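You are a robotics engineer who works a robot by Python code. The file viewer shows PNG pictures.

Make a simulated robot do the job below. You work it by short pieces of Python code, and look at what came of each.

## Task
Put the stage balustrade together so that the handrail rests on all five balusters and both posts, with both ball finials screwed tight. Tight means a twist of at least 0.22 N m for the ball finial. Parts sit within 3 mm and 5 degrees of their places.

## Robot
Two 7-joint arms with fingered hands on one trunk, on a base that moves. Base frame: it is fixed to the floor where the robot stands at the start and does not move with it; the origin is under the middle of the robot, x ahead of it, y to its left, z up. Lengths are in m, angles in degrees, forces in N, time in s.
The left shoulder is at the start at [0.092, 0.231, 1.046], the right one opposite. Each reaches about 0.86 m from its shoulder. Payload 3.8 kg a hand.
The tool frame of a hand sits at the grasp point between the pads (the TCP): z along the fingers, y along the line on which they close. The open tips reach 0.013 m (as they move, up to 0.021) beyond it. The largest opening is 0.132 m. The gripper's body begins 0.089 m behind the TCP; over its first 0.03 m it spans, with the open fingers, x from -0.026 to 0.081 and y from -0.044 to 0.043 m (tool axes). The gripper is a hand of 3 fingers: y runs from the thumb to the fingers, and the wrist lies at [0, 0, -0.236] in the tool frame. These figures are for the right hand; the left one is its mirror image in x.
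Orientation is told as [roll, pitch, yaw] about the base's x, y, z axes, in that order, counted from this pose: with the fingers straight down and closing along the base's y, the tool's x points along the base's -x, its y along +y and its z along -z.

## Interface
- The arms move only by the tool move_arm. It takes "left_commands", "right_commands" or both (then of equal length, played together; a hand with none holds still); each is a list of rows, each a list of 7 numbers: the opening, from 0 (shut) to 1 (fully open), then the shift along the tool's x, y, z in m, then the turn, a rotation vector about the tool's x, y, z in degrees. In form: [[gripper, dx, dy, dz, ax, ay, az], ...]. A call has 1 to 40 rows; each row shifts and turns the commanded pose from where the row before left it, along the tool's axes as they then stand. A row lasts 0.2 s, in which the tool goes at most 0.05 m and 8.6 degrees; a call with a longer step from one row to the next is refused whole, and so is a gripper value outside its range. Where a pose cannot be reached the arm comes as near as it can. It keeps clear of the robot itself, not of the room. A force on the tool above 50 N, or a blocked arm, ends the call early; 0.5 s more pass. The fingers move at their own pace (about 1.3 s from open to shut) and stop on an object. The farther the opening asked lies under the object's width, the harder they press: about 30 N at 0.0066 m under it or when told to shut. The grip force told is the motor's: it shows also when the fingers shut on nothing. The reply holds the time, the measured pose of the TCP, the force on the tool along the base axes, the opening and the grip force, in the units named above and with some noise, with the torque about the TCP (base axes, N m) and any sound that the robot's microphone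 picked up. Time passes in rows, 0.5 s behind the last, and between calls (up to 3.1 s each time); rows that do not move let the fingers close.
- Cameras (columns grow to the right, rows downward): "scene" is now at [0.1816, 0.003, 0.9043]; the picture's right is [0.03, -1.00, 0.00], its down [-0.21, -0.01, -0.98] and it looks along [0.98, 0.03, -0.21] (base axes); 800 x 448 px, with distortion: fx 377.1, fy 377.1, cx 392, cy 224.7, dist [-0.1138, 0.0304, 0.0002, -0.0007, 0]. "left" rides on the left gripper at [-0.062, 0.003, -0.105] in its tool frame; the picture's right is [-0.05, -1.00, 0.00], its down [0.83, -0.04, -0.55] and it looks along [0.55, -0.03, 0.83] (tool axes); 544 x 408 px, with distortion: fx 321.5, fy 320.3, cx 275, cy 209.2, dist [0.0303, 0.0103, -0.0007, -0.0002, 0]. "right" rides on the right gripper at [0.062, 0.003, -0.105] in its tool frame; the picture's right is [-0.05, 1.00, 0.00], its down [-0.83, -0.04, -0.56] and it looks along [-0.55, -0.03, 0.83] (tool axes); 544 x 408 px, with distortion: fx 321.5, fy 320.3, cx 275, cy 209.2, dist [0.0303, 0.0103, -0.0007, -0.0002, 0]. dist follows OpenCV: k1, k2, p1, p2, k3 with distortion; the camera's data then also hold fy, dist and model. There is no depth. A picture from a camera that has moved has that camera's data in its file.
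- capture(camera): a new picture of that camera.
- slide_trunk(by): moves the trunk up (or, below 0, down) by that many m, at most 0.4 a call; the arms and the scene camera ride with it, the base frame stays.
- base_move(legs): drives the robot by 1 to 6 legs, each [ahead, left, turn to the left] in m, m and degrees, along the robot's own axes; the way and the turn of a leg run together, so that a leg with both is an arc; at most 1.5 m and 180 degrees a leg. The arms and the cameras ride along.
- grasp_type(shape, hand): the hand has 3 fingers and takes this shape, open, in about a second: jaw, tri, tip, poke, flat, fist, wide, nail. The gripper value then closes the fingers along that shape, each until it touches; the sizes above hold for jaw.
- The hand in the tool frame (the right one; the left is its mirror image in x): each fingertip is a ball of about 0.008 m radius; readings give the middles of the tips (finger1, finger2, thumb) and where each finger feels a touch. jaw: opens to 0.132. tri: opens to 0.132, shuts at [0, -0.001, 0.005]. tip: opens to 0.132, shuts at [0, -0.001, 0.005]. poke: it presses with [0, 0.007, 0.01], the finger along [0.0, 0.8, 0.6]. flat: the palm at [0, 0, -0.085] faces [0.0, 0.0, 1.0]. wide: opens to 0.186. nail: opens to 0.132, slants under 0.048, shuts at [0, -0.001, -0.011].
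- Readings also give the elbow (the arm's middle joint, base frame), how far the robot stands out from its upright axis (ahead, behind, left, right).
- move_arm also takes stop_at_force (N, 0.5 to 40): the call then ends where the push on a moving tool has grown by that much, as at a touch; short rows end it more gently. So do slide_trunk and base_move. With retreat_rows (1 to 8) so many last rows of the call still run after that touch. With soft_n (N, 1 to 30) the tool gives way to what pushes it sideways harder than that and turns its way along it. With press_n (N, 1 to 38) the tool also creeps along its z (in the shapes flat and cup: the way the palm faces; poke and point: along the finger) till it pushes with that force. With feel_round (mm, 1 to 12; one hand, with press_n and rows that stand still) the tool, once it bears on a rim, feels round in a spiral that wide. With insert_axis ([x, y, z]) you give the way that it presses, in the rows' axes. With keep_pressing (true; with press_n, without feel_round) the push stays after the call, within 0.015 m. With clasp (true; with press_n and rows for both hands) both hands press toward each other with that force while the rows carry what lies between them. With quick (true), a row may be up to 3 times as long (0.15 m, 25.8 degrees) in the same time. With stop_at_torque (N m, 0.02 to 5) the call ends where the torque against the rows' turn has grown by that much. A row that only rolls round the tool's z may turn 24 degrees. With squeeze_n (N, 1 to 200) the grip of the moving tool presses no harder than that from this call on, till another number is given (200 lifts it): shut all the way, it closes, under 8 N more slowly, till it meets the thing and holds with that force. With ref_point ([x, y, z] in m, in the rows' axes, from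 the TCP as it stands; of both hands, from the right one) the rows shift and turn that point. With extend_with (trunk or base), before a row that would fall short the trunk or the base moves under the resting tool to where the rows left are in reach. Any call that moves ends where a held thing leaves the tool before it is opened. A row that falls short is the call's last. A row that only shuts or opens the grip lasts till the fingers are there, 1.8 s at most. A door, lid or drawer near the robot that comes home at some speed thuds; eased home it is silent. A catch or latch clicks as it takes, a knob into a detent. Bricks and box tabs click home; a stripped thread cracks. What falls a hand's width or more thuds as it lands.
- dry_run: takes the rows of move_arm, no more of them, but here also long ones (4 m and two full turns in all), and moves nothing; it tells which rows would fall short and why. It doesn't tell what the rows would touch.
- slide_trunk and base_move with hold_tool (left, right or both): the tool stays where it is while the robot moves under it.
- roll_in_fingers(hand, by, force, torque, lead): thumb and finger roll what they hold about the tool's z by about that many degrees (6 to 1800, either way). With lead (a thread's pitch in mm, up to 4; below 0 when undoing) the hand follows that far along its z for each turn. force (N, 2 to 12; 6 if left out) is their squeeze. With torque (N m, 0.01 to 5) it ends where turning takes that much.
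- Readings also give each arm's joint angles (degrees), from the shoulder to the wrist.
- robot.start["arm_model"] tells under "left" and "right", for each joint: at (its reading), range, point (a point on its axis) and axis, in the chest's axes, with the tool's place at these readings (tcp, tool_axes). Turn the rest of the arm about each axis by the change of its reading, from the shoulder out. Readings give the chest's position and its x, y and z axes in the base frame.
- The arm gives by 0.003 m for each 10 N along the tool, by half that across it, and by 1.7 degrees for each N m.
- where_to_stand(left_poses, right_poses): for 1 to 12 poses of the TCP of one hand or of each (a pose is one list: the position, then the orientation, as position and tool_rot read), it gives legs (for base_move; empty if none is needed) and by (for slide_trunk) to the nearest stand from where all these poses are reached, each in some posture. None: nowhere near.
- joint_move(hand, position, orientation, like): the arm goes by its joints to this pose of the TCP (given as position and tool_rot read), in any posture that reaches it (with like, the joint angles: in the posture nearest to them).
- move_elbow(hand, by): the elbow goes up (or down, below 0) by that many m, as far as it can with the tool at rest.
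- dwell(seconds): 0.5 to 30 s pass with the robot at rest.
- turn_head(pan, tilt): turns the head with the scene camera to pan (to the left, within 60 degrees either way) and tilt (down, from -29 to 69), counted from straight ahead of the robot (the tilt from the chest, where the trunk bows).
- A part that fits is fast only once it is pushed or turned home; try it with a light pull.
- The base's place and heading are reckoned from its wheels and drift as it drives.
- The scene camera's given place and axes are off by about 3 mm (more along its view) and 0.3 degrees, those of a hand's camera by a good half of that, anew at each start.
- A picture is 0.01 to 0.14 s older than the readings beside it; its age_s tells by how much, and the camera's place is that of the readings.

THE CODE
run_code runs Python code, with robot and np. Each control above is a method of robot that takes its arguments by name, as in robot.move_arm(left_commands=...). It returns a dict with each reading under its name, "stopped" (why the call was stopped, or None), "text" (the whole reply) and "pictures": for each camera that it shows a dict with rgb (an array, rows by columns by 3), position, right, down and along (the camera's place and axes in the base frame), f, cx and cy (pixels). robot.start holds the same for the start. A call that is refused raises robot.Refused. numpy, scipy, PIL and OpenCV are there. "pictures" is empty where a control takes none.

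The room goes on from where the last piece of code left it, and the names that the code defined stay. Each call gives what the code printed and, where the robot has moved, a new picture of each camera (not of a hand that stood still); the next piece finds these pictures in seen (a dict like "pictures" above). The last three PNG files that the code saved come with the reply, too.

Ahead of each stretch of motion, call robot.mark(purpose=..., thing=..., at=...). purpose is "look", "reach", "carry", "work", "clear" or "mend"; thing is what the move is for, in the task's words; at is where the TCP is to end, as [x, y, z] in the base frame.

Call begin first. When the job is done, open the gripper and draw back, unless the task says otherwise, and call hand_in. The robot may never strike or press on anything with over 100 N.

Request:
begin()

```text
The code runs in /workdir/runs/start0.
time: 0.0
left_position: [0.3461, 0.1339, 1.1779]
left_tool_rot: [0.0, 0.0, 0.0]
left_wrist_force: [-0.5, 0.3, -0.2]
left_moment: [0.02, -0.01, 0.02]
left_opening: 0.1321
left_grip_force: 0.0
left_shape: jaw
left_fingertips: [[-0.012, 0.0737, 0.005], [0.0111, 0.0736, 0.0045], [0.0006, -0.0752, 0.0036]]
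left_joint angles: [168.6, 67.6, -79.1, 96.2, -40.1, 115.2, -12.7]
left_elbow: [0.2724, 0.3834, 1.2696]
right_position: [0.3346, -0.1604, 1.0997]
right_tool_rot: [0.0, 0.0, 0.0]
right_wrist_force: [-0.5, 0.6, -0.3]
right_moment: [0.01, 0.0, 0.01]
right_opening: 0.1316
right_grip_force: 0.1
right_shape: jaw
right_fingertips: [[0.012, 0.0739, 0.0048], [-0.0127, 0.0741, 0.0044], [-0.0001, -0.0743, 0.0043]]
right_joint angles: [143.6, 72.5, -53.9, 114.1, 134.9, -115.2, -0.6]
right_elbow: [0.311, -0.4185, 1.1911]
trunk travel left (down, up): [-0.325, 0.157]
robot x, y, heading: [-0.0002, -0.0007, -0.1]
stands out: [0.434, 0.283, 0.452, 0.493]
chest position: [0.0511, 0.0008, 1.0243]
chest axes: [[0.8578, 0.0, -0.514], [0.0, 1.0, 0.0], [0.514, 0.0, 0.8578]]
head pan, tilt: [1.8, 12.0]
at 0 s; pictures: scene, right, left
```

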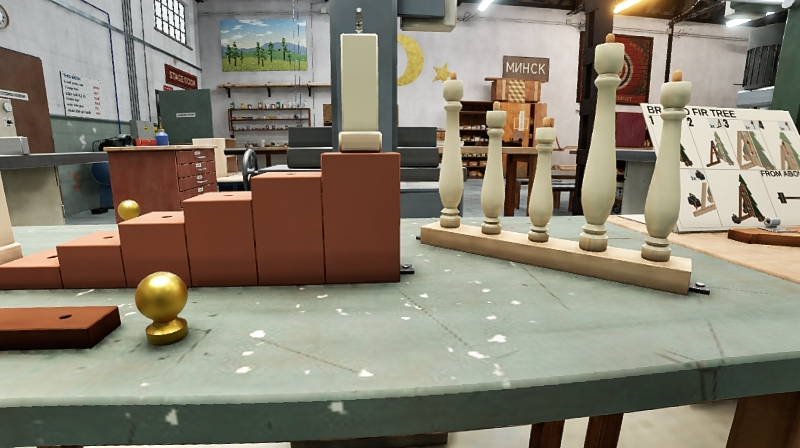

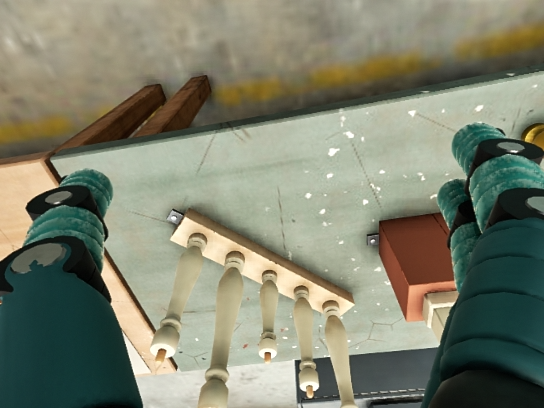

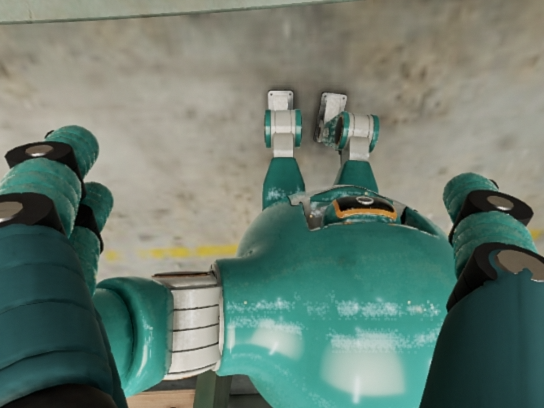

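```python
import numpy as np, cv2, os
from PIL import Image
print(robot.start.keys())
for k,v in robot.start['pictures'].items():
    print(k,{a:(b if a!='rgb' else b.shape) for a,b in v.items()})
print(robot.start['arm_model'])
print(os.getcwd(), os.listdir('.'))
im=Image.fromarray(robot.start['pictures']['scene']['rgb']).resize((1600,896),Image.LANCZOS); im.save('s0.png')
print([m for m in dir(robot) if not m.startswith('_')])
```

```text
dict_keys(['stopped', 'text', 'time', 'left_position', 'left_tool_rot', 'left_wrist_force', 'left_moment', 'left_opening', 'left_grip_force', 'left_shape', 'left_fingertips', 'left_joint angles', 'left_elbow', 'right_position', 'right_tool_rot', 'right_wrist_force', 'right_moment', 'right_opening', 'right_grip_force', 'right_shape', 'right_fingertips', 'right_joint angles', 'right_elbow', 'trunk travel left (down, up)', 'robot x, y, heading', 'stands out', 'chest position', 'chest axes', 'head pan, tilt', 'pictures', 'arm_model'])
scene {'position': array([0.1816, 0.003 , 0.9043]), 'right': array([ 0.0321, -0.9995,  0.    ]), 'down': array([-0.2082, -0.0067, -0.9781]), 'along': array([ 0.9776,  0.0314, -0.2083]), 'f': 377.1, 'cx': 392.0, 'cy': 224.7, 'fy': 377.1, 'dist': array([-0.1138,  0.0304,  0.0002, -0.0007,  0.    ]), 'model': 'radial', 'age_s': 0.021, 'rgb': (448, 800, 3)}
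right {'position': array([ 0.2746, -0.1584,  1.2058]), 'right': array([5.150e-02, 9.986e-01, 2.000e-04]), 'down': array([ 0.8313, -0.0429,  0.5543]), 'along': array([ 0.5535, -0.0284, -0.8323]), 'f': 321.5, 'cx': 275.0, 'cy': 209.2, 'fy': 320.3, 'dist': array([ 0.0303,  0.0103, -0.0007, -0.0002,  0.    ]), 'model': 'radial', 'age_s': 0.025, 'rgb': (408, 544, 3)}
left {'position': array([0.407 , 0.1384, 1.282 ]), 'right': array([ 5.260e-02, -9.986e-01,  6.000e-04]), 'down': array([-0.831 , -0.0436,  0.5545]), 'along': array([-0.5537, -0.0296, -0.8321]), 'f': 321.5, 'cx': 275.0, 'cy': 209.2, 'fy': 320.3, 'dist': array([ 0.0303,  0.0103, -0.0007, -0.0002,  0.    ]), 'model': 'radial', 'age_s': 0.048, 'rgb': (408, 544, 3)}
{'left': {'at': [168.57, 67.57, -79.12, 96.15, -40.14, 115.16, -12.7], 'range': [[-66.0, 170.0], [-23.0, 147.0], [-147.0, 147.0], [2.0, 144.0], [-164.0, 164.0], [-115.0, 115.0], [-172.0, 172.0]], 'point': [[0.02, 0.1739, 0.0], [0.024, 0.231, 0.0386], [0.0363, 0.2843, 0.1184], [0.0637, 0.3842, 0.321], [0.0627, 0.3137, 0.3916], [0.0529, 0.135, 0.4861], [0.0812, 0.135, 0.439]], 'axis': [[0.0, -0.9553, -0.2955], [-0.9802, -0.0586, 0.1893], [-0.1264, -0.5512, -0.8248], [0.9914, -0.0996, -0.0853], [0.0484, 0.8828, -0.4673], [0.8365, 0.2199, 0.502], [-0.5147, 0.0006, 0.8574]], 'slides': [False, False, False, False, False, False, False], 'tcp': [0.1746, 0.1349, 0.2835], 'tool_axes': [[-0.8574, -0.0001, -0.5147], [0.0002, 1.0, -0.0005], [0.5147, -0.0006, -0.8574]]}, 'right': {'at': [143.57, 72.49, -53.89, 114.08, 134.93, -115.17, -0.58], 'range': [[-66.0, 170.0], [-23.0, 147.0], [-147.0, 147.0], [2.0, 144.0], [-164.0, 164.0], [-115.0, 115.0], [-172.0, 172.0]], 'point': [[0.02, -0.1739, 0.0], [0.0321, -0.232, 0.0352], [0.0648, -0.2949, 0.101], [0.1387, -0.4209, 0.2755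], [0.1268, -0.3438, 0.3377], [0.0842, -0.1607, 0.4125], [0.1125, -0.1607, 0.3653]], 'axis': [[0.0, -0.9553, 0.2955], [0.8046, -0.1755, -0.5673], [0.338, -0.6501, 0.6805], [-0.9377, -0.2939, 0.185], [-0.2107, 0.9049, 0.3697], [0.8578, -0.0102, 0.5139], [0.5139, 0.0002, -0.8578]], 'slides': [False, False, False, False, False, False, False], 'tcp': [0.2057, -0.1607, 0.2097], 'tool_axes': [[-0.8578, 0.0001, -0.5139], [0.0, 1.0, 0.0002], [0.5139, 0.0002, -0.8578]]}}
/workdir/runs/start0 ['now.json', '.link', '.new', '.mark', '.shown', 'printed.txt', 'pics']
['Refused', 'start']
at 0 s; pictures: s0.png
```

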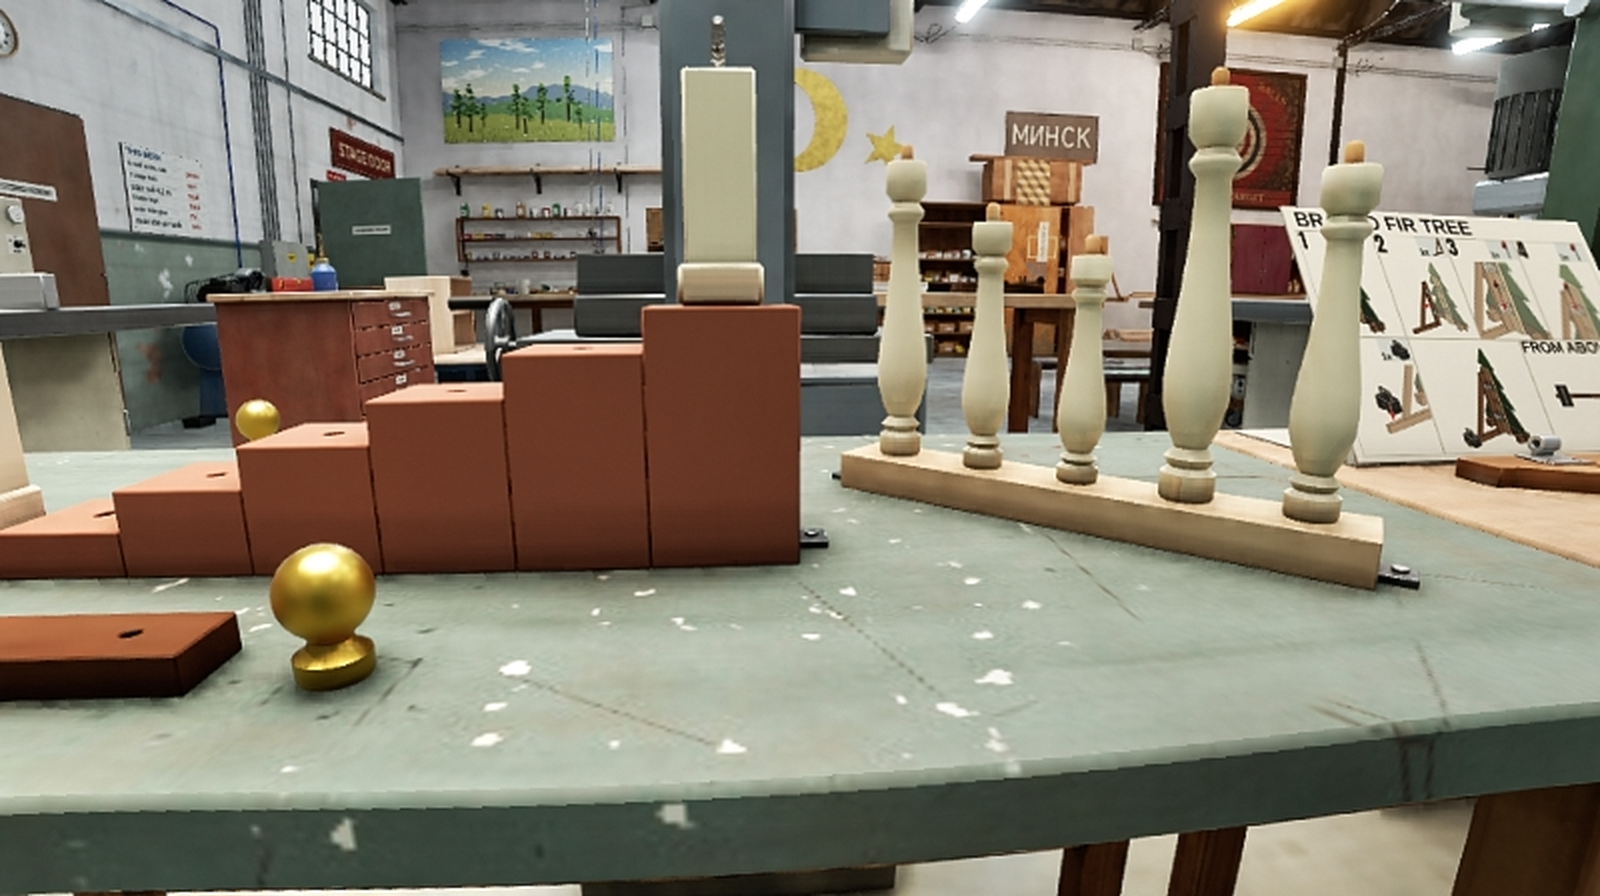

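```python
P={'s0':robot.start['pictures']['scene'],'r0':robot.start['pictures']['right'],'l0':robot.start['pictures']['left']}
def up(p,name,box=None,s=2):
    a=p['rgb']
    im=Image.fromarray(a)
    if box: im=im.crop(box)
    im=im.resize((int(im.width*s),int(im.height*s)),Image.LANCZOS); im.save(name)
robot.mark(purpose="look",thing="stage balustrade",at=[0.3461,0.1339,1.1779])
r=robot.turn_head(pan=32,tilt=12)
print(r['text'])
P['s1']=r['pictures']['scene'] if 'scene' in r['pictures'] else robot.capture(camera='scene')['pictures']['scene']
up(P['s1'],'a.png')
```

```text
time: 1.4
left_position: [0.3461, 0.1339, 1.1779]
left_tool_rot: [0.0, 0.0, 0.0]
left_wrist_force: [-0.4, 0.3, 0.1]
left_moment: [0.02, -0.02, -0.01]
left_opening: 0.1321
left_grip_force: 0.0
left_shape: jaw
left_fingertips: [[-0.012, 0.0737, 0.005], [0.0111, 0.0736, 0.0045], [0.0006, -0.0752, 0.0036]]
left_joint angles: [168.6, 67.6, -79.1, 96.2, -40.1, 115.2, -12.7]
left_elbow: [0.2724, 0.3834, 1.2696]
right_position: [0.3346, -0.1605, 1.0997]
right_tool_rot: [0.0, 0.0, 0.0]
right_wrist_force: [0.5, -0.3, -0.1]
right_moment: [0.02, 0.0, 0.02]
right_opening: 0.1316
right_grip_force: 0.1
right_shape: jaw
right_fingertips: [[0.012, 0.0739, 0.0048], [-0.0127, 0.0741, 0.0044], [-0.0001, -0.0743, 0.0043]]
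right_joint angles: [143.6, 72.5, -53.9, 114.1, 134.9, -115.2, -0.6]
right_elbow: [0.311, -0.4185, 1.1911]
trunk travel left (down, up): [-0.325, 0.157]
robot x, y, heading: [-0.0002, -0.0007, -0.1]
stands out: [0.434, 0.283, 0.452, 0.493]
chest position: [0.0511, 0.0008, 1.0243]
chest axes: [[0.8578, 0.0, -0.5141], [0.0, 1.0, 0.0], [0.5141, 0.0, 0.8578]]
head pan, tilt: [32.1, 12.0]
at 1 s; pictures: scene, a.png
```

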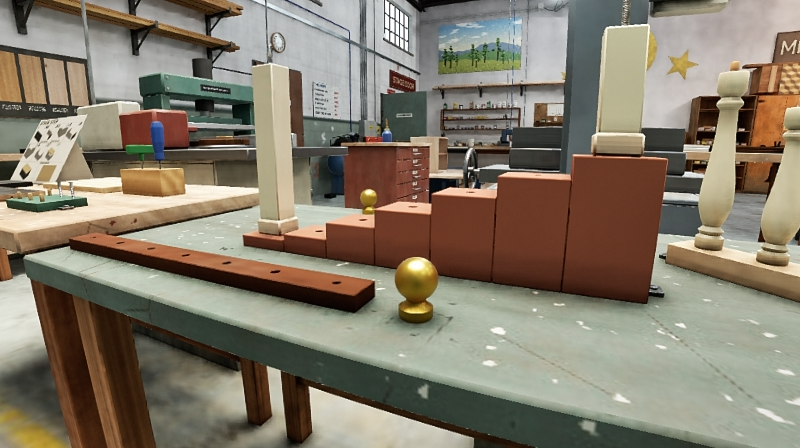

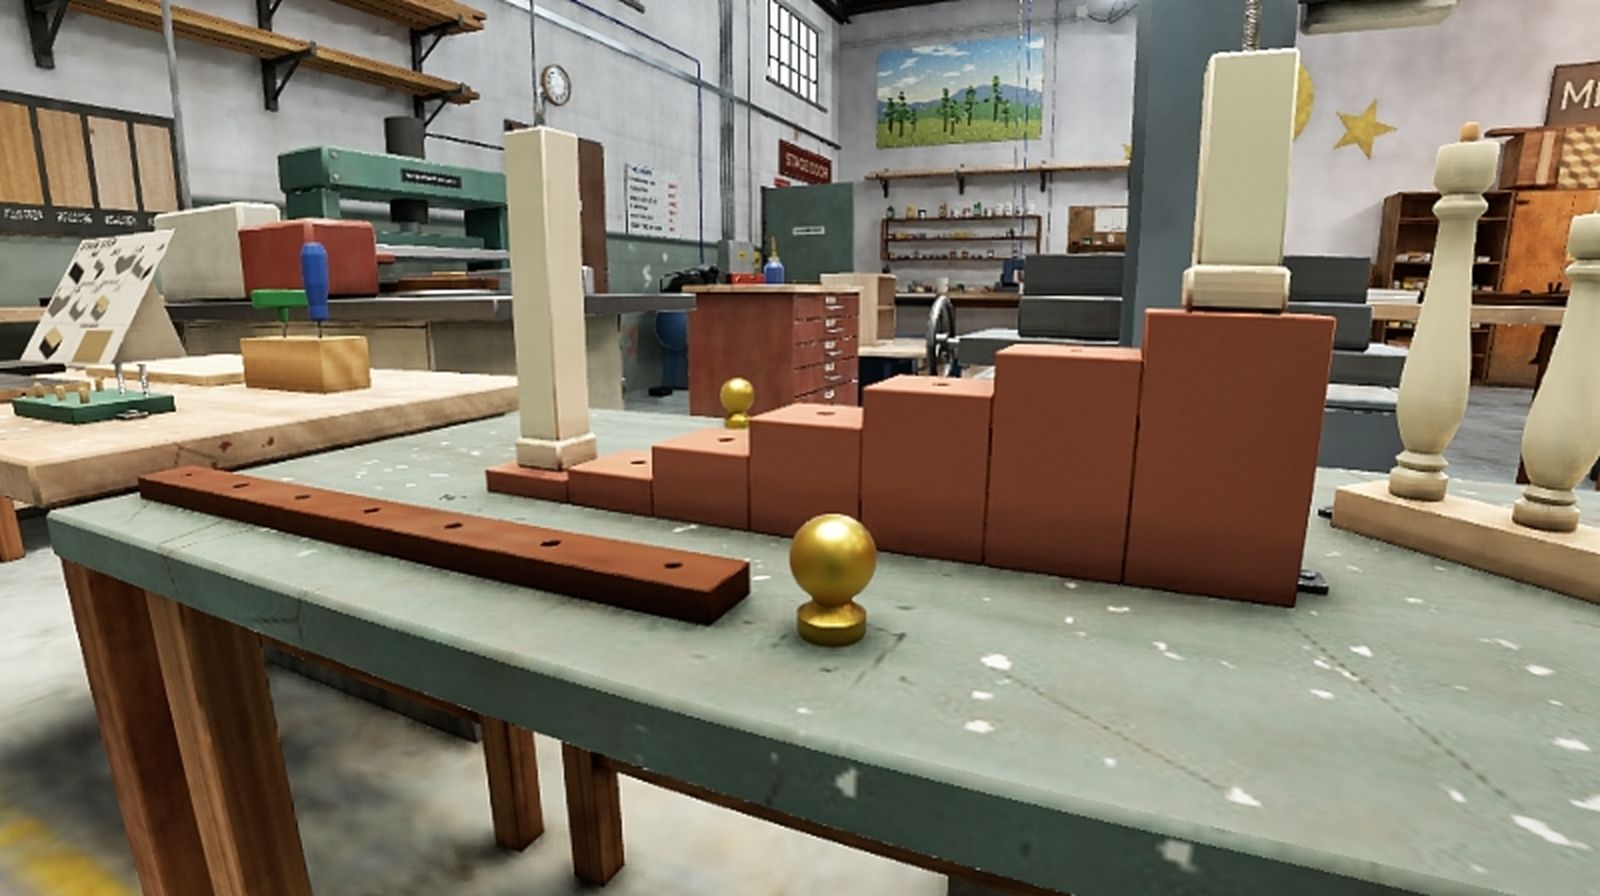

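```python
def Kd(p):
    return np.array([[p['f'],0,p['cx']],[0,p.get('fy',p['f']),p['cy']],[0,0,1.]]), np.array(p.get('dist',np.zeros(5)),float)
def Rc(p):
    R=np.array([p['right'],p['down'],p['along']],float)
    U,_,Vt=np.linalg.svd(R); return U@Vt
def ray(p,u,v):
    K,d=Kd(p)
    n=cv2.undistortPointsIter(np.array([[[u,v]]],float),K,d,None,None,(cv2.TERM_CRITERIA_COUNT|cv2.TERM_CRITERIA_EPS,100,1e-10))[0,0]
    w=Rc(p).T@np.array([n[0],n[1],1.]); return np.array(p['position'],float), w/np.linalg.norm(w)
def proj(p,X):
    K,d=Kd(p); X=np.atleast_2d(np.array(X,float))
    c=(X-np.array(p['position']))@Rc(p).T
    return cv2.projectPoints(c,np.zeros(3),np.zeros(3),K,d)[0][:,0]
def onz(p,u,v,z):
    o,w=ray(p,u,v); return o+w*(z-o[2])/w[2]
def onplane(p,u,v,pt,n):
    o,w=ray(p,u,v); n=np.array(n,float); return o+w*((np.array(pt)-o)@n)/(w@n)
def tri(obs):
    A=np.zeros((3,3));b=np.zeros(3)
    for p,u,v in obs:
        o,w=ray(p,u,v); M=np.eye(3)-np.outer(w,w); A+=M;b+=M@o
    X=np.linalg.solve(A,b)
    return X,[np.round(proj(p,X)[0]-[u,v],1) for p,u,v in obs]
def crop(p,box,s,name,grid=10,pts=None):
    a=p['rgb'] if isinstance(p,dict) else p
    x0,y0,x1,y1=box
    im=np.array(Image.fromarray(a).crop(box).resize(((x1-x0)*s,(y1-y0)*s),Image.BICUBIC))
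    im=np.ascontiguousarray(im)
    if grid:
        for x in range((x0//grid+1)*grid,x1,grid):
            X=int((x-x0+.5)*s); cv2.line(im,(X,0),(X,8),(255,255,0),1); cv2.putText(im,str(x),(X-12,20),cv2.FONT_HERSHEY_SIMPLEX,.38,(255,255,0),1)
        for y in range((y0//grid+1)*grid,y1,grid):
            Y=int((y-y0+.5)*s); cv2.line(im,(0,Y),(8,Y),(255,255,0),1); cv2.putText(im,str(y),(10,Y+4),cv2.FONT_HERSHEY_SIMPLEX,.38,(255,255,0),1)
    if pts is not None:
        for u,v in pts:
            if np.isfinite(u) and abs(u)<5000 and abs(v)<5000: cv2.drawMarker(im,(int((u-x0+.5)*s),int((v-y0+.5)*s)),(0,255,255),cv2.MARKER_CROSS,9,1)
    if name: Image.fromarray(im).save(name)
    return im
np.set_printoptions(precision=4,suppress=True,linewidth=160)
print({k:v for k,v in P['s1'].items() if k!='rgb'})
crop(P['r0'],(130,180,500,408),4,'a.png',20)
crop(P['s0'],(380,20,740,310),4,'b.png',20)
```

```text
{'position': array([0.1675, 0.0495, 0.9043]), 'right': array([ 0.5307, -0.8475,  0.    ]), 'down': array([-0.1766, -0.1106, -0.9781]), 'along': array([ 0.8289,  0.5191, -0.2083]), 'f': 377.1, 'cx': 392.0, 'cy': 224.7, 'fy': 377.1, 'dist': array([-0.1138,  0.0304,  0.0002, -0.0007,  0.    ]), 'model': 'radial', 'age_s': 0.034}
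at 1 s; pictures: a.png, b.png
```

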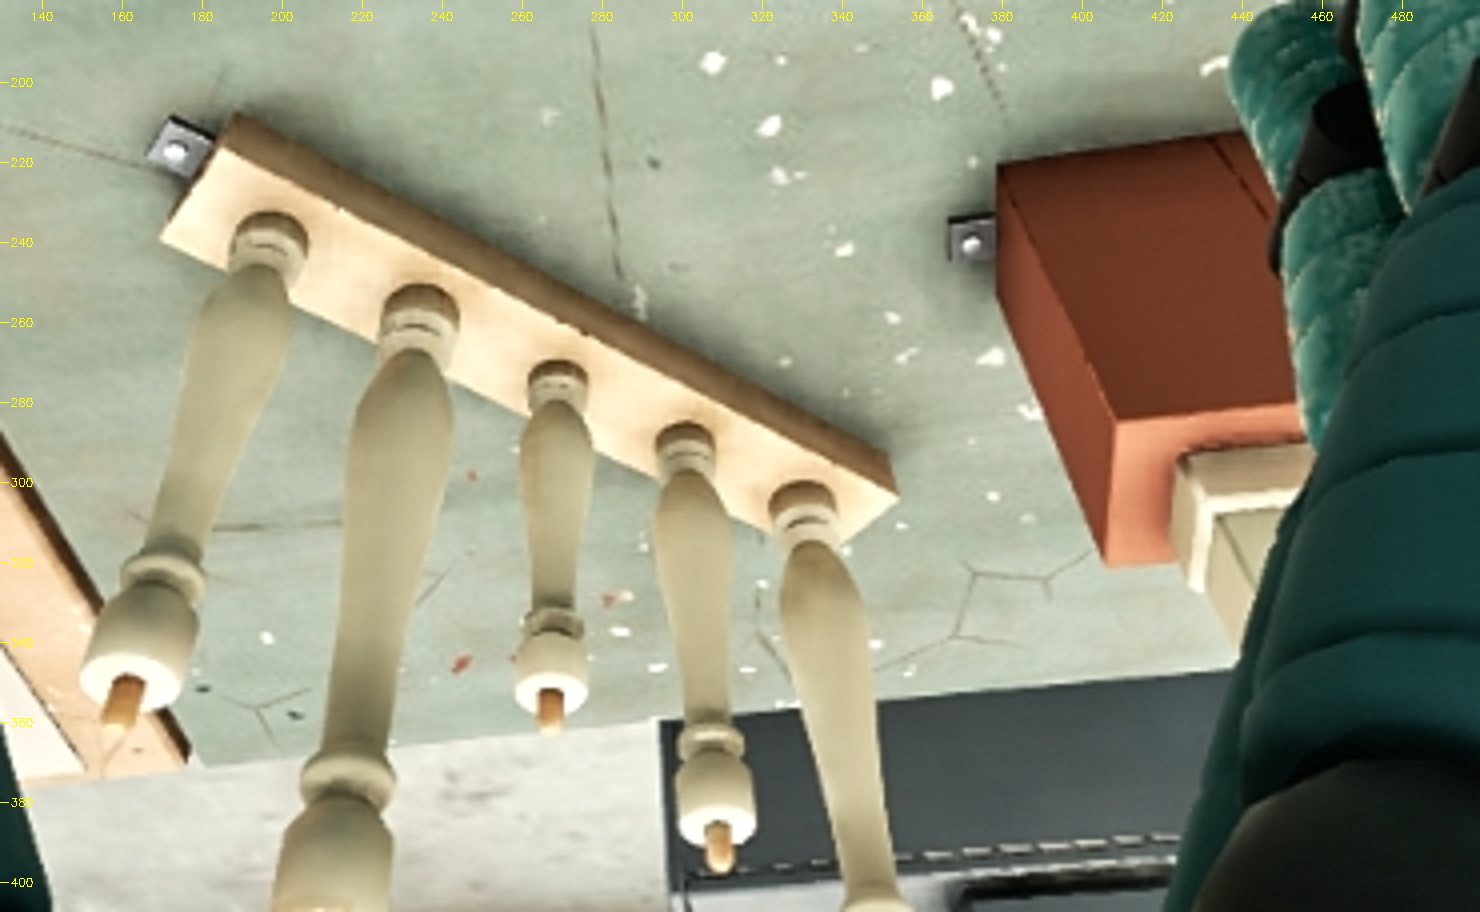

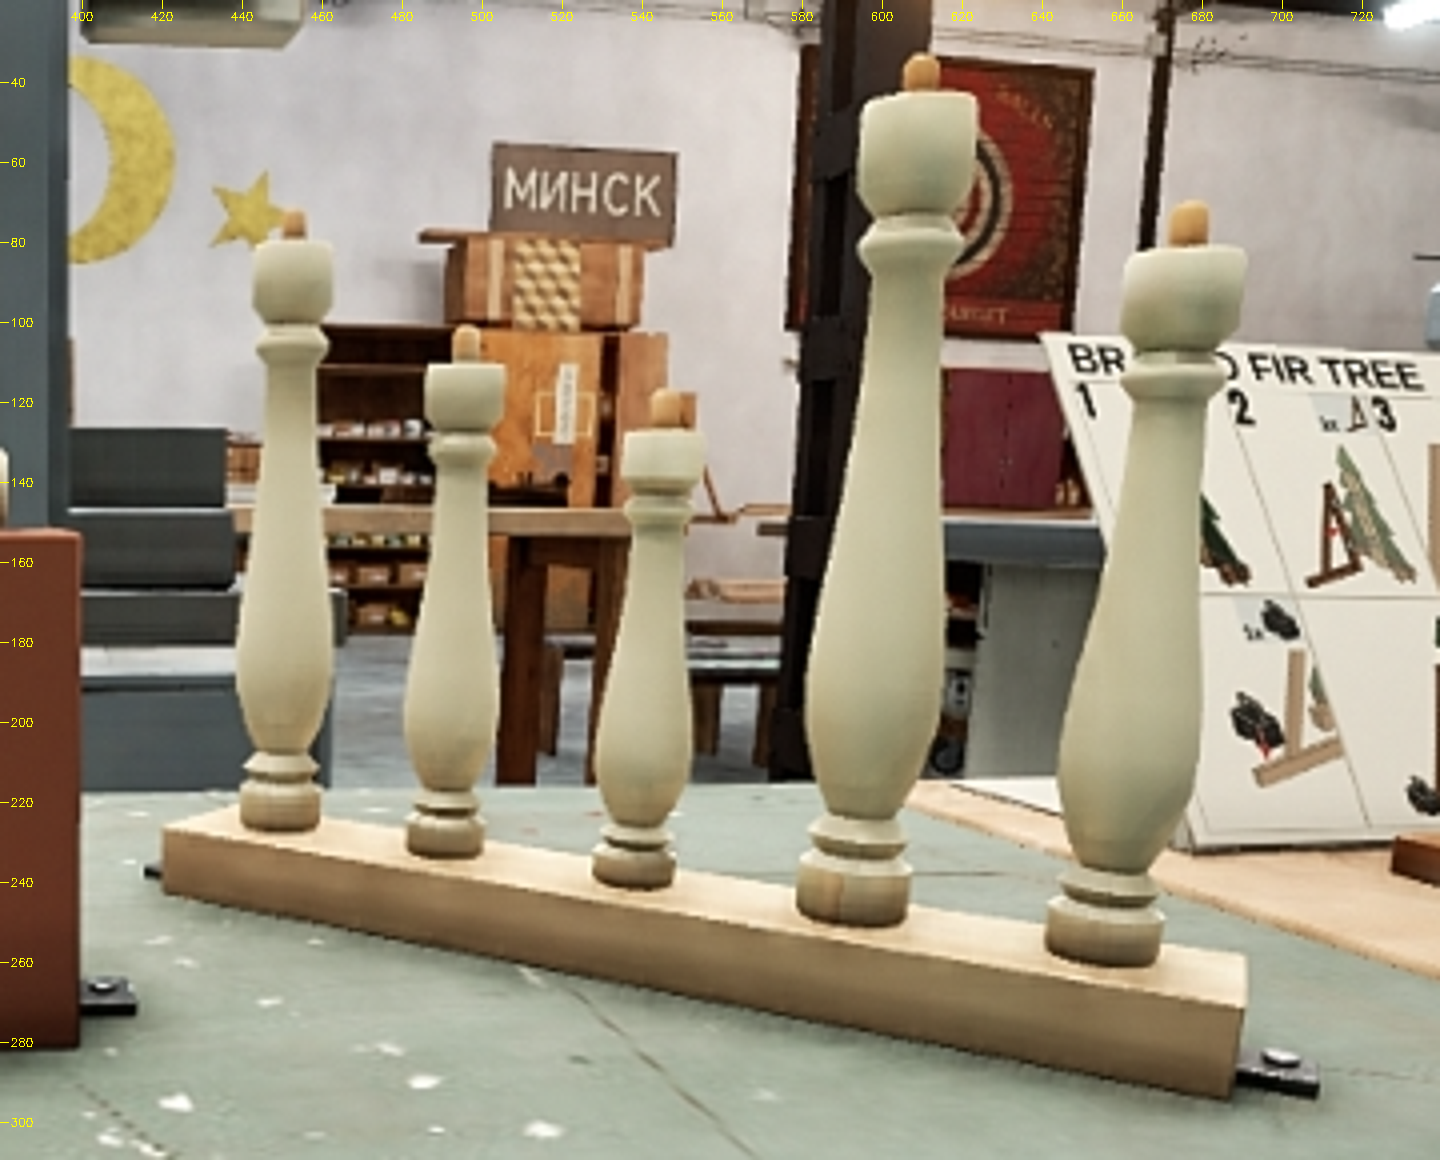

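```python
s0,r0,s1=P['s0'],P['r0'],P['s1']
F={'rackbolt':((699.75,283.5),(173.75,217.5)),'basebolt':((405,265.75),(372.5,240.25)),'basebot':((399.25,281.5),(379,220.75)),'basetop':((399.5,152.25),(408.75,285)),
'Etip':((677,70),(158.75,360.75)),'Ctip':((546.5,117.25),(267.25,361.5)),'Btip':((496.25,101.25),(309.5,396)),
'racknear_bot':((687.5,294),(188.5,207.3)),'racknear_top':((690.5,271),(184.8,215.5)),'rackfar_bot':((420.5,242.5),(351.3,293)),'rackfar_top':((420.3,226),(354,303.5))}
for k,(a,b) in F.items(): print(k,*tri([(s0,*a),(r0,*b)]))
crop(s0,(0,130,420,370),4,'a.png',20)
crop(s1,(50,170,470,340),4,'b.png',20)
```

```text
rackbolt [ 0.5859 -0.3502  0.7494] [array([-0.6, -0.2]), array([-0.3, -0.2])]
basebolt [0.6572 0.0007 0.7474] [array([0.3, 0.2]), array([0.2, 0.1])]
basebot [0.6182 0.0085 0.7403] [array([-0.3, -0.2]), array([-0.3, -0.1])]
basetop [0.6154 0.0078 0.8956] [array([0.6, 0.3]), array([0.6, 0.2])]
Etip [ 0.6161 -0.3082  0.9941] [array([0.1, 0. ]), array([0.1, 0. ])]
Ctip [ 0.7089 -0.1917  0.9437] [array([0., 0.]), array([0., 0.])]
Btip [ 0.7562 -0.1331  0.9686] [array([0.5, 0.2]), array([0.5, 0.3])]
racknear_bot [ 0.57   -0.3231  0.743 ] [array([-0.9, -0.4]), array([-0.5, -0.4])]
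racknear_top [ 0.5689 -0.3218  0.7707] [array([0.1, 0. ]), array([0., 0.])]
rackfar_bot [ 0.8032 -0.0256  0.7412] [array([0., 0.]), array([0., 0.])]
rackfar_top [ 0.8023 -0.0253  0.7698] [array([0.4, 0.2]), array([0.3, 0.1])]
at 1 s; pictures: a.png, b.png
```

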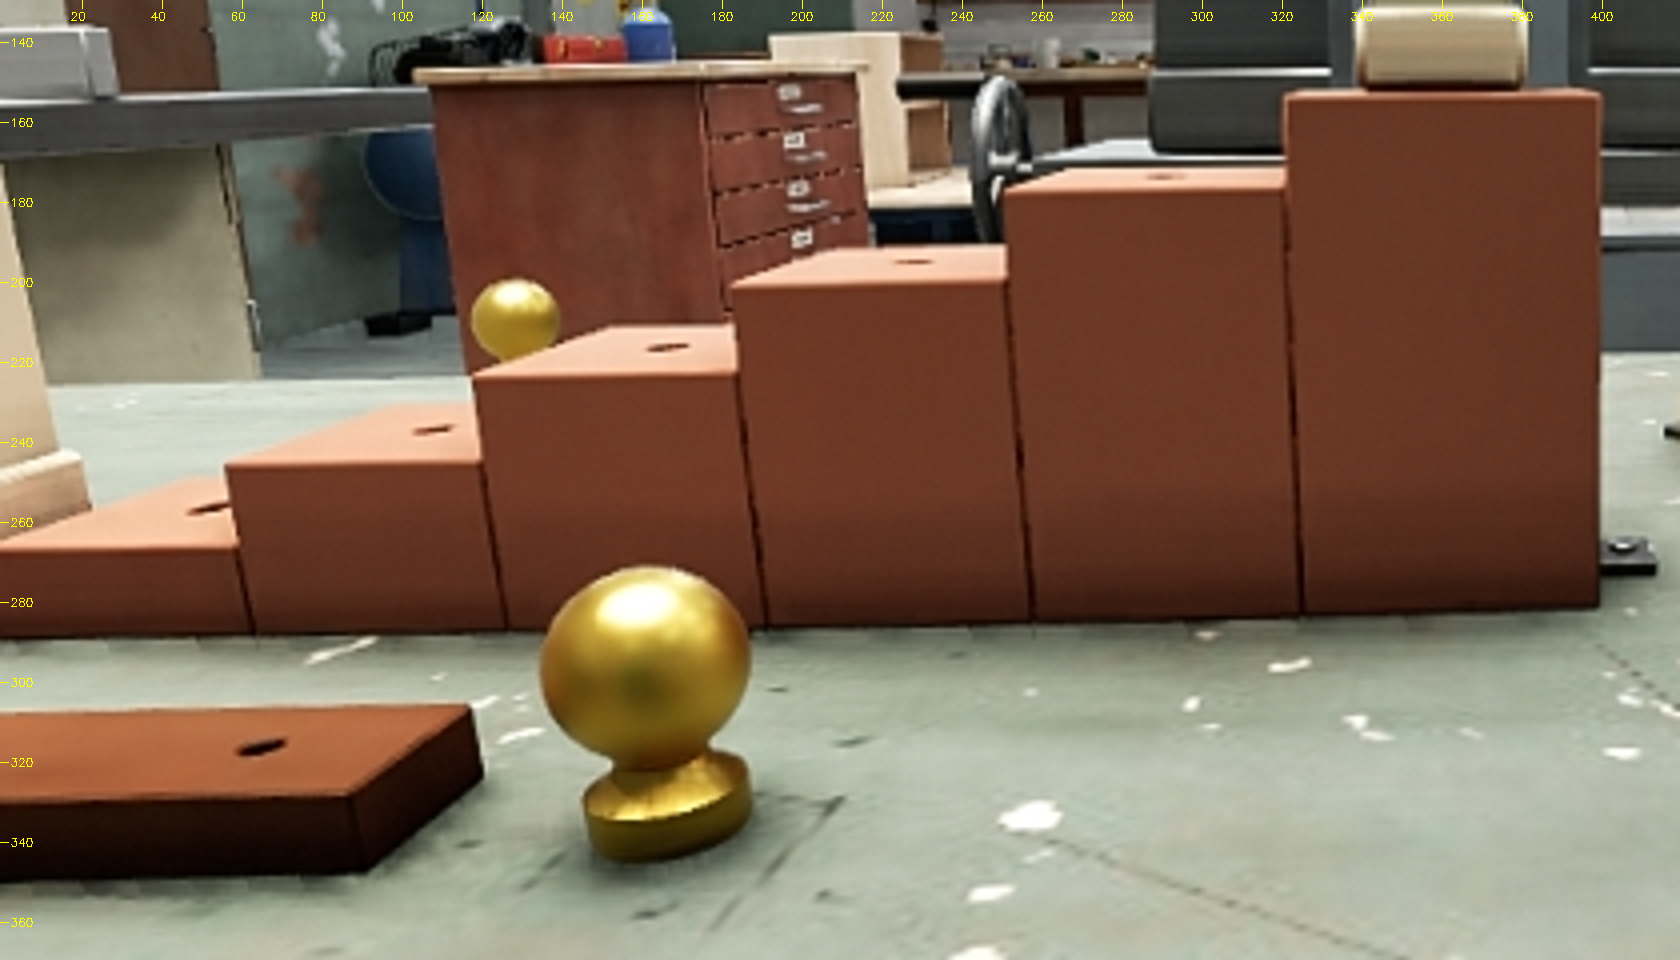

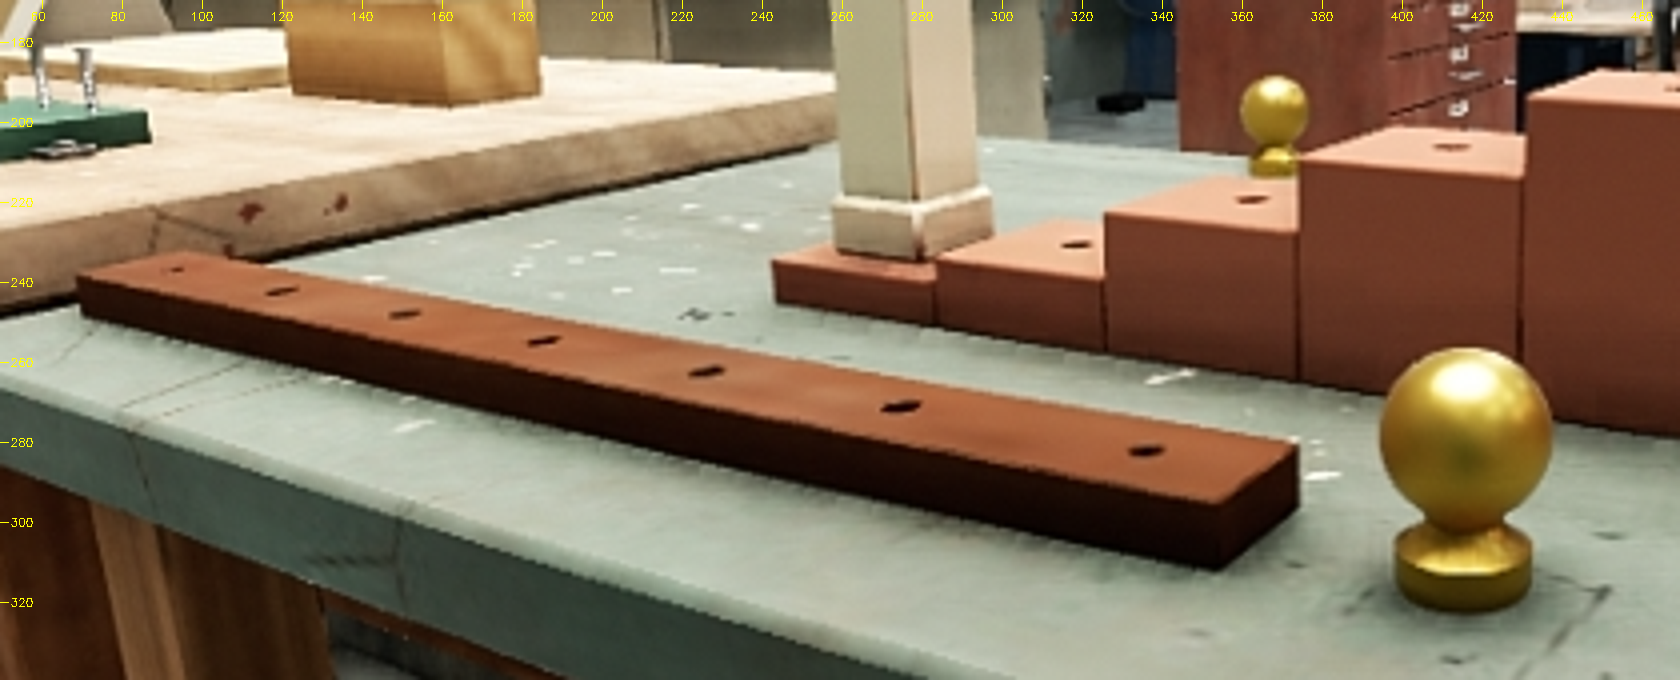

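```python
ZT=0.741
def c2(box,s,X,Y): return (box[0]+X/s-.5, box[1]+Y/s-.5)
A=lambda X,Y:c2((0,130),4,X,Y); B=lambda X,Y:c2((50,170),4,X,Y)
print('s0 bottoms')
for q in [(1599,606),(1303,612),(1032,620),(766,627),(506,630),(251,634)]: print(onz(s0,*A(*q),ZT))
print('s1 bottoms')
for q in [(776,301),(936,323),(1106,349),(1299,378)]: print(onz(s1,*B(*q),ZT))
print('rail', onz(s0,*A(363,871),ZT),onz(s0,*A(484,773),ZT),onz(s1,*B(1222,570),ZT),onz(s1,*B(1299,506),ZT),onz(s1,*B(82,313),ZT))
print('table edge',[onz(s0,u,v,ZT) for u,v in [(10,400),(400,385),(790,345)]],[onz(s1,u,v,ZT) for u,v in [(27,258),(400,380)]])
```

```text
s0 bottoms
[0.6176 0.0081 0.741 ]
[0.609  0.0977 0.741 ]
[0.5976 0.1782 0.741 ]
[0.586  0.2572 0.741 ]
[0.5766 0.3372 0.741 ]
[0.5661 0.4164 0.741 ]
s1 bottoms
[0.5468 0.5825 0.741 ]
[0.5607 0.4991 0.741 ]
[0.5708 0.4181 0.741 ]
[0.5807 0.3375 0.741 ]
rail [0.4412 0.2673 0.741 ] [0.4869 0.2742 0.741 ] [0.4427 0.2655 0.741 ] [0.4868 0.2725 0.741 ] [0.3642 0.8235 0.741 ]
table edge [array([0.3723, 0.2668, 0.741 ]), array([0.4108, 0.0047, 0.741 ]), array([ 0.4579, -0.3345,  0.741 ])] [array([0.3016, 0.8085, 0.741 ]), array([0.3697, 0.1694, 0.741 ])]
at 1 s; pictures: none, as the robot has not moved
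```

```python
from scipy.spatial.transform import Rotation as Ro
from scipy.optimize import least_squares
# step front top corners -> heights
p0=np.array([0.6176,0.0081,0]); ang=np.radians(7.05); ev=np.array([-np.sin(ang),np.cos(ang),0]); nv=np.array([np.cos(ang),np.sin(ang),0])
for q in [(1286,95),(1006,192),(733,287),(474,376),(226,466)]:
    X=onplane(s0,*A(*q),p0,nv); print('step',X,(X-p0)@ev)
for q in [(773,261),(938,257),(1106,213),(1301,163),(1529,97)]:
    X=onplane(s1,*B(*q),p0,nv); print('step s1',X,(X-p0)@ev)
for q,z in [((1076,244),.7705),((1252,199),.7955),((1451,146),.8205)]:
    X=onz(s1,*B(*q),z); print('hole',X,(X-p0)@ev,(X-p0)@nv)
for q,z in [((433,430),.7955),((668,347),.8205),((914,262),.8455),((1165,177),.8705)]:
    X=onz(s0,*A(*q),z); print('hole s0',X,(X-p0)@ev,(X-p0)@nv)
X=onplane(s1,*B(1222,503),[0.4427,0.2655,0],nv); print('rail top',X)
zr=X[2]
H=[onz(s1,*B(*q),zr) for q in [(1146,451),(901,406),(707,371),(543,340),(404,314),(282,291),(177,269)]]
for h in H: print(h,np.linalg.norm(h-H[0]))
print('rail corners',[onz(s1,*B(*q),zr) for q in [(1222,503),(1298,443),(77,276),(185,251)]])
# finials
def ang_r(p,c,e):
    return np.arccos(ray(p,*c)[1]@ray(p,*e)[1])
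fb=onz(s1,*B(1463,611),ZT); print('finial foot front',fb,onz(s1,*B(1396,584),ZT),onz(s1,*B(1532,584),ZT))
print(tri([(s0,*A(646,668)),(s1,*B(1466,441))]),tri([(s0,*A(516,319)),(s1,*B(1274,111))]))
print(ang_r(s1,B(1380,441),B(1553,441))/2,ang_r(s1,B(1240,111),B(1309,111))/2)
crop(s0,(320,0,400,160),6,'a.png',10); crop(s1,(240,30,310,110),10,'b.png',10)
```

```text
step [0.6067 0.0964 0.8953] 0.08901915329330423
step [0.5969 0.1756 0.8692] 0.16881039940783257
step [0.587  0.2554 0.8437] 0.24923239135619954
step [0.5772 0.3348 0.8193] 0.3292369235285121
step [0.5673 0.4147 0.7936] 0.40971760764618725
step s1 [0.5466 0.5819 0.7585] 0.578183553092719
step s1 [0.5577 0.4921 0.7694] 0.48763807716464447
step s1 [0.5676 0.4125 0.7939] 0.40752440993016065
step s1 [0.5774 0.3334 0.818 ] 0.3278168324441228
step s1 [0.5872 0.2541 0.8446] 0.24792180803520342
hole [0.6001 0.4586 0.7705] 0.44929032584124057 0.037904152231843576
hole [0.6101 0.3784 0.7955] 0.36842348199446384 0.0379921774274051
hole [0.6218 0.3007 0.8205] 0.28988914205336963 0.0400338757212257
hole s0 [0.6062 0.3768 0.7955] 0.36730420022842414 0.03389290237529086
hole s0 [0.6166 0.2981 0.8205] 0.28793335550264754 0.03457752903008324
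hole s0 [0.6264 0.219  0.8455] 0.2082462112554337 0.03466230961871496
hole s0 [0.6322 0.14   0.8705] 0.12914007716312506 0.030650788570200864
rail top [0.4428 0.2649 0.7591]
[0.4604 0.3043 0.7591] 0.0
[0.4492 0.3894 0.7591] 0.08584845470575715
[0.4375 0.4687 0.7591] 0.165979164940938
[0.4263 0.5486 0.7591] 0.24668404663305227
[0.4147 0.627  0.7591] 0.32598347976724007
[0.4028 0.7067 0.7591] 0.4065125418598041
[0.3926 0.7897 0.7591] 0.4901985273072919
rail corners [array([0.4428, 0.2649, 0.7591]), array([0.4875, 0.2731, 0.7591]), array([0.3623, 0.8136, 0.7591]), array([0.4084, 0.8276, 0.7591])]
finial foot front [0.455  0.2037 0.741 ] [0.4591 0.2246 0.741 ] [0.4766 0.1962 0.741 ]
(array([0.4575, 0.205 , 0.7827]), [array([0. , 0.2]), array([ 0. , -0.2])]) (array([0.905 , 0.5799, 0.7794]), [array([0. , 0.1]), array([ 0. , -0.1])])
0.056700547292285484 0.02275744495653891
at 1 s; pictures: a.png, b.png
```

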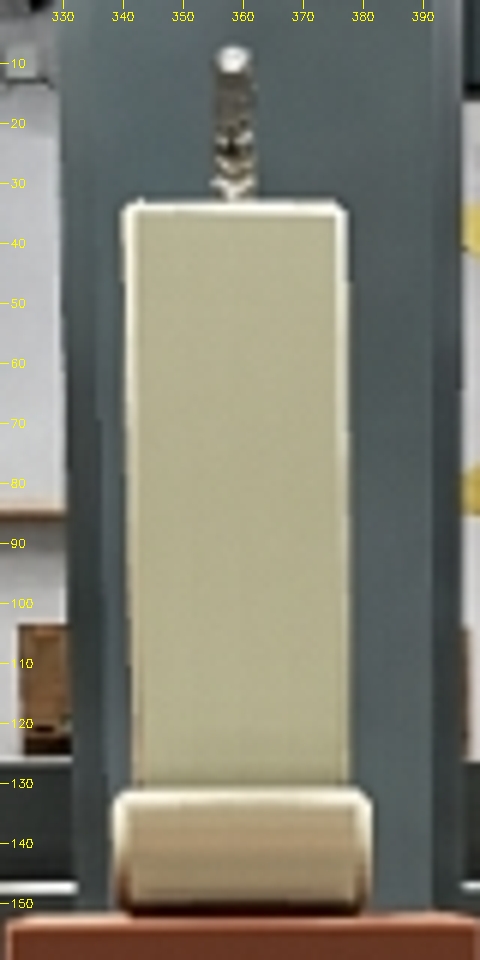

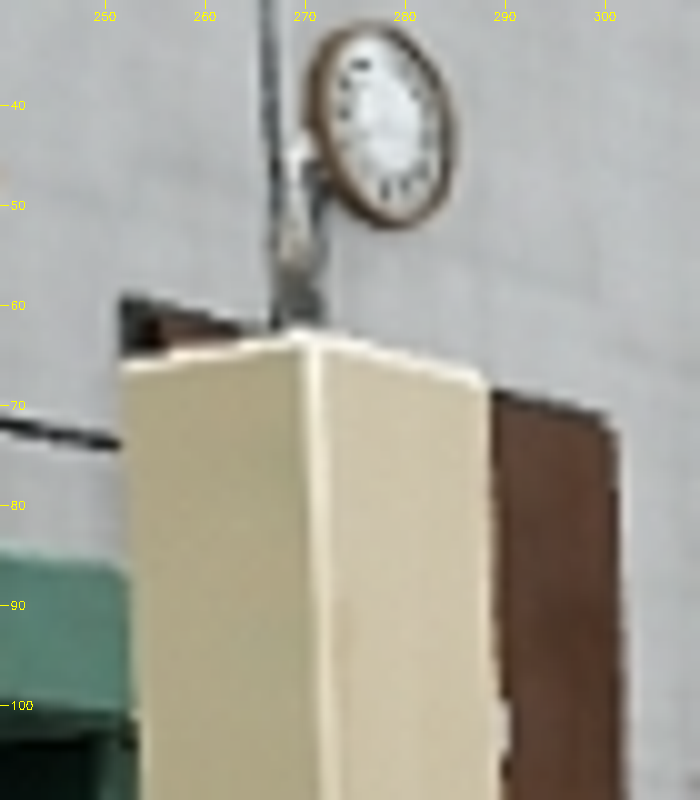

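```python
AM=robot.start['arm_model']
def rpy2R(rpy):
    return Ro.from_euler('xyz',rpy,degrees=True).as_matrix()@np.diag([-1.,1,-1])
def R2rpy(R): return Ro.from_matrix(R@np.diag([-1.,1,-1])).as_euler('xyz',degrees=True)
def fk(hand,q,cp,cR):
    m=AM[hand]; R=np.eye(3); t=np.zeros(3); pts=[]
    for i in range(7):
        p=np.array(m['point'][i]); a=np.array(m['axis'][i]); a=a/np.linalg.norm(a)
        pts.append(R@p+t)
        Ri=Ro.from_rotvec(a*np.radians(q[i]-m['at'][i])).as_matrix()
        t=t+R@(p-Ri@p); R=R@Ri
    tcp=R@np.array(m['tcp'])+t; Rt=R@np.array(m['tool_axes']).T
    return cp+cR@tcp, cR@Rt, np.array([cp+cR@p for p in pts])
def chest(x,y,h,dz):
    Rz=Ro.from_euler('z',h,degrees=True).as_matrix()
    return np.array([x,y,0])+Rz@np.array([0.0513,0.0015,1.0243+dz]), Rz@np.array(robot.start['chest axes']).T
def ik(hand,pos,R,cp,cR,q0,w=0.0005):
    rg=np.array(AM[hand]['range'],float); q0=np.clip(np.array(q0,float),rg[:,0]+.01,rg[:,1]-.01)
    def f(q):
        p,Rt,_=fk(hand,q,cp,cR)
        return np.r_[(p-pos)*10,Ro.from_matrix(Rt@R.T).as_rotvec()*2,w*np.radians(q-q0)*10]
    s=least_squares(f,q0,bounds=(rg[:,0],rg[:,1]),x_scale=30)
    return s.x,np.linalg.norm(s.fun[:3])/10,np.degrees(np.linalg.norm(s.fun[3:6])/2)
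cp,cR=chest(0,0,0,0)
for h in ['left','right']:
    p,R,pts=fk(h,robot.start[h+'_joint angles'],cp,cR); print(p,R2rpy(R)); print(pts)
# rack balusters
rackdir=np.array([0.8023-0.5689,-0.0253+0.3218,0]); rackdir/=np.linalg.norm(rackdir)
E=np.array([0.6161,-0.3082,0]); C=np.array([0.7089,-0.1917,0]); Bb=np.array([0.7562,-0.1331,0]); print(np.linalg.norm(C-E)/2,np.linalg.norm(Bb-C))
RK={k:E+rackdir*0.075*i for i,k in enumerate('EDCBA')}
Cq=lambda X,Y:c2((380,20),4,X,Y)
for k,tip,sh,ft in [('A',(294,211),(293,241),(280,822)),('B',(467,327),(465,364),(445,848)),('C',(668,391),(664,430),(634,876)),('D',(922,54),(920,100),(853,911)),('E',(1190,202),(1186,252),(1103,950))]:
    n=RK[k]-np.array([0.18,0,0]); 
    print(k,RK[k],[onplane(s0,*Cq(*q),RK[k],n) for q in (tip,sh,ft)])
pl=p0+nv*0.035
print('post',onplane(s0,358.2,7.3,pl,nv),onplane(s0,358.5,33.3,p0+nv*.015,nv),onplane(s0,340,34,p0+nv*.015,nv),onplane(s0,377,34,p0+nv*.015,nv))
```

```text
[0.3464 0.1366 1.1778] [ 0.0015 -0.0485 -0.0413]
[[0.0685 0.1754 1.014 ]
 [0.0917 0.2325 1.0451]
 [0.1432 0.2858 1.1072]
 [0.2708 0.3858 1.2669]
 [0.3061 0.3153 1.328 ]
 [0.3461 0.1366 1.4142]
 [0.3462 0.1366 1.3592]]
[ 0.3356 -0.1594  1.0985] [-0.0317 -0.0517  0.0087]
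[[ 0.0685 -0.1724  1.014 ]
 [ 0.0969 -0.2305  1.038 ]
 [ 0.1588 -0.2934  1.0777]
 [ 0.3118 -0.4194  1.1894]
 [ 0.3335 -0.3423  1.2489]
 [ 0.3354 -0.1592  1.3349]
 [ 0.3354 -0.1592  1.2799]]
0.07447162211205015 0.07530770212933072
A [ 0.8017 -0.0725  0.    ] [array([ 0.8016, -0.0731,  1.0179]), array([ 0.8016, -0.073 ,  1.0064]), array([ 0.8015, -0.0737,  0.7724])]
B [ 0.7553 -0.1314  0.    ] [array([ 0.7551, -0.1321,  0.9688]), array([ 0.7552, -0.1319,  0.9555]), array([ 0.7549, -0.1328,  0.7723])]
C [ 0.7089 -0.1903  0.    ] [array([ 0.7085, -0.1915,  0.9437]), array([ 0.7087, -0.1909,  0.9306]), array([ 0.7084, -0.1916,  0.7731])]
D [ 0.6625 -0.2493  0.    ] [array([ 0.6624, -0.2494,  1.0442]), array([ 0.6623, -0.2496,  1.0305]), array([ 0.6617, -0.2508,  0.773 ])]
E [ 0.6161 -0.3082  0.    ] [array([ 0.6162, -0.3081,  0.9942]), array([ 0.616 , -0.3083,  0.9803]), array([ 0.6153, -0.3094,  0.7733])]
post [0.6468 0.0573 1.0642] [0.6269 0.0549 1.029 ] [0.6244 0.0754 1.0279] [0.6295 0.0342 1.0286]
at 1 s; pictures: none, as the robot has not moved
```

```python
LEN=dict(D=.26,A=.235,E=.21,B=.185,C=.16)
HOLE={k:p0+nv*0.035+ev*(0.449-0.08*i)+np.array([0,0,0.769+0.025*i]) for i,k in enumerate('DAEBC')}
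print(HOLE)
def test(x,y,h,dz,yaw=97):
    cp,cR=chest(x,y,h,dz); out=[]
    sh=fk('right',robot.start['right_joint angles'],cp,cR)[2][1]
    for k in 'DAEBC':
        for X in (RK[k]+[0,0,.77+LEN[k]-.005],HOLE[k]+[0,0,LEN[k]+.03]):
            out.append(np.linalg.norm(X+[0,0,.236]-sh))
    return np.array(out)
for st in [(0.12,0.2,7,.157),(0.14,0.22,7,.157),(0.14,0.2,15,.157),(0.12,0.2,20,.157),(0.15,0.25,7,.157),(0.15,0.25,7,.1)]:
    print(st,test(*st))
lp=[list(RK[k]+[0,0,.77+LEN[k]-.005])+[0,0,97] for k in 'DAEBC']+[list(HOLE[k]+[0,0,LEN[k]+.03])+[0,0,97] for k in 'DAEBC']
print(robot.where_to_stand(right_poses=lp))
# what of the robot's own body is seen by the left camera
for u,v,z in [(280,92,0.03),(333,95,0.03),(283,112,.1),(365,188,0.93),(250,225,0.95)]: print(onz(P['l0'],u,v,z))
```

```text
{'D': array([0.5972, 0.458 , 0.769 ]), 'A': array([0.607 , 0.3786, 0.794 ]), 'E': array([0.6169, 0.2992, 0.819 ]), 'B': array([0.6267, 0.2198, 0.844 ]), 'C': array([0.6365, 0.1404, 0.869 ])}
(0.12, 0.2, 7, 0.157) [0.4829 0.6001 0.5616 0.546  0.4726 0.4988 0.5237 0.4607 0.497  0.4343]
(0.14, 0.22, 7, 0.157) [0.476  0.5726 0.5442 0.5182 0.47   0.4712 0.5091 0.434  0.486  0.4092]
(0.14, 0.2, 15, 0.157) [0.4517 0.5567 0.5155 0.4999 0.4483 0.4503 0.4811 0.4104 0.4594 0.3832]
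(0.12, 0.2, 20, 0.157) [0.4624 0.5471 0.521  0.4916 0.4606 0.4436 0.4884 0.4059 0.4685 0.3814]
(0.15, 0.25, 7, 0.157) [0.4845 0.543  0.5394 0.49   0.4832 0.4452 0.5084 0.4112 0.4898 0.3908]
(0.15, 0.25, 7, 0.1) [0.4955 0.5564 0.5467 0.5048 0.4885 0.4614 0.5106 0.4286 0.4892 0.4091]
{'stopped': None, 'text': 'legs: [[0.225, 0.3, 0.0], [0.0, 0.0, 15.0]]\nby: 0.0', 'legs': [[0.225, 0.3, 0.0], [0.0, 0.0, 15.0]], 'by': 0.0, 'pictures': {}}
[0.1039 0.103  0.03  ]
[ 0.1031 -0.097   0.03  ]
[0.051  0.0896 0.1   ]
[0.2108 0.0145 0.93  ]
[0.16   0.1573 0.95  ]
at 1 s; pictures: scene
```

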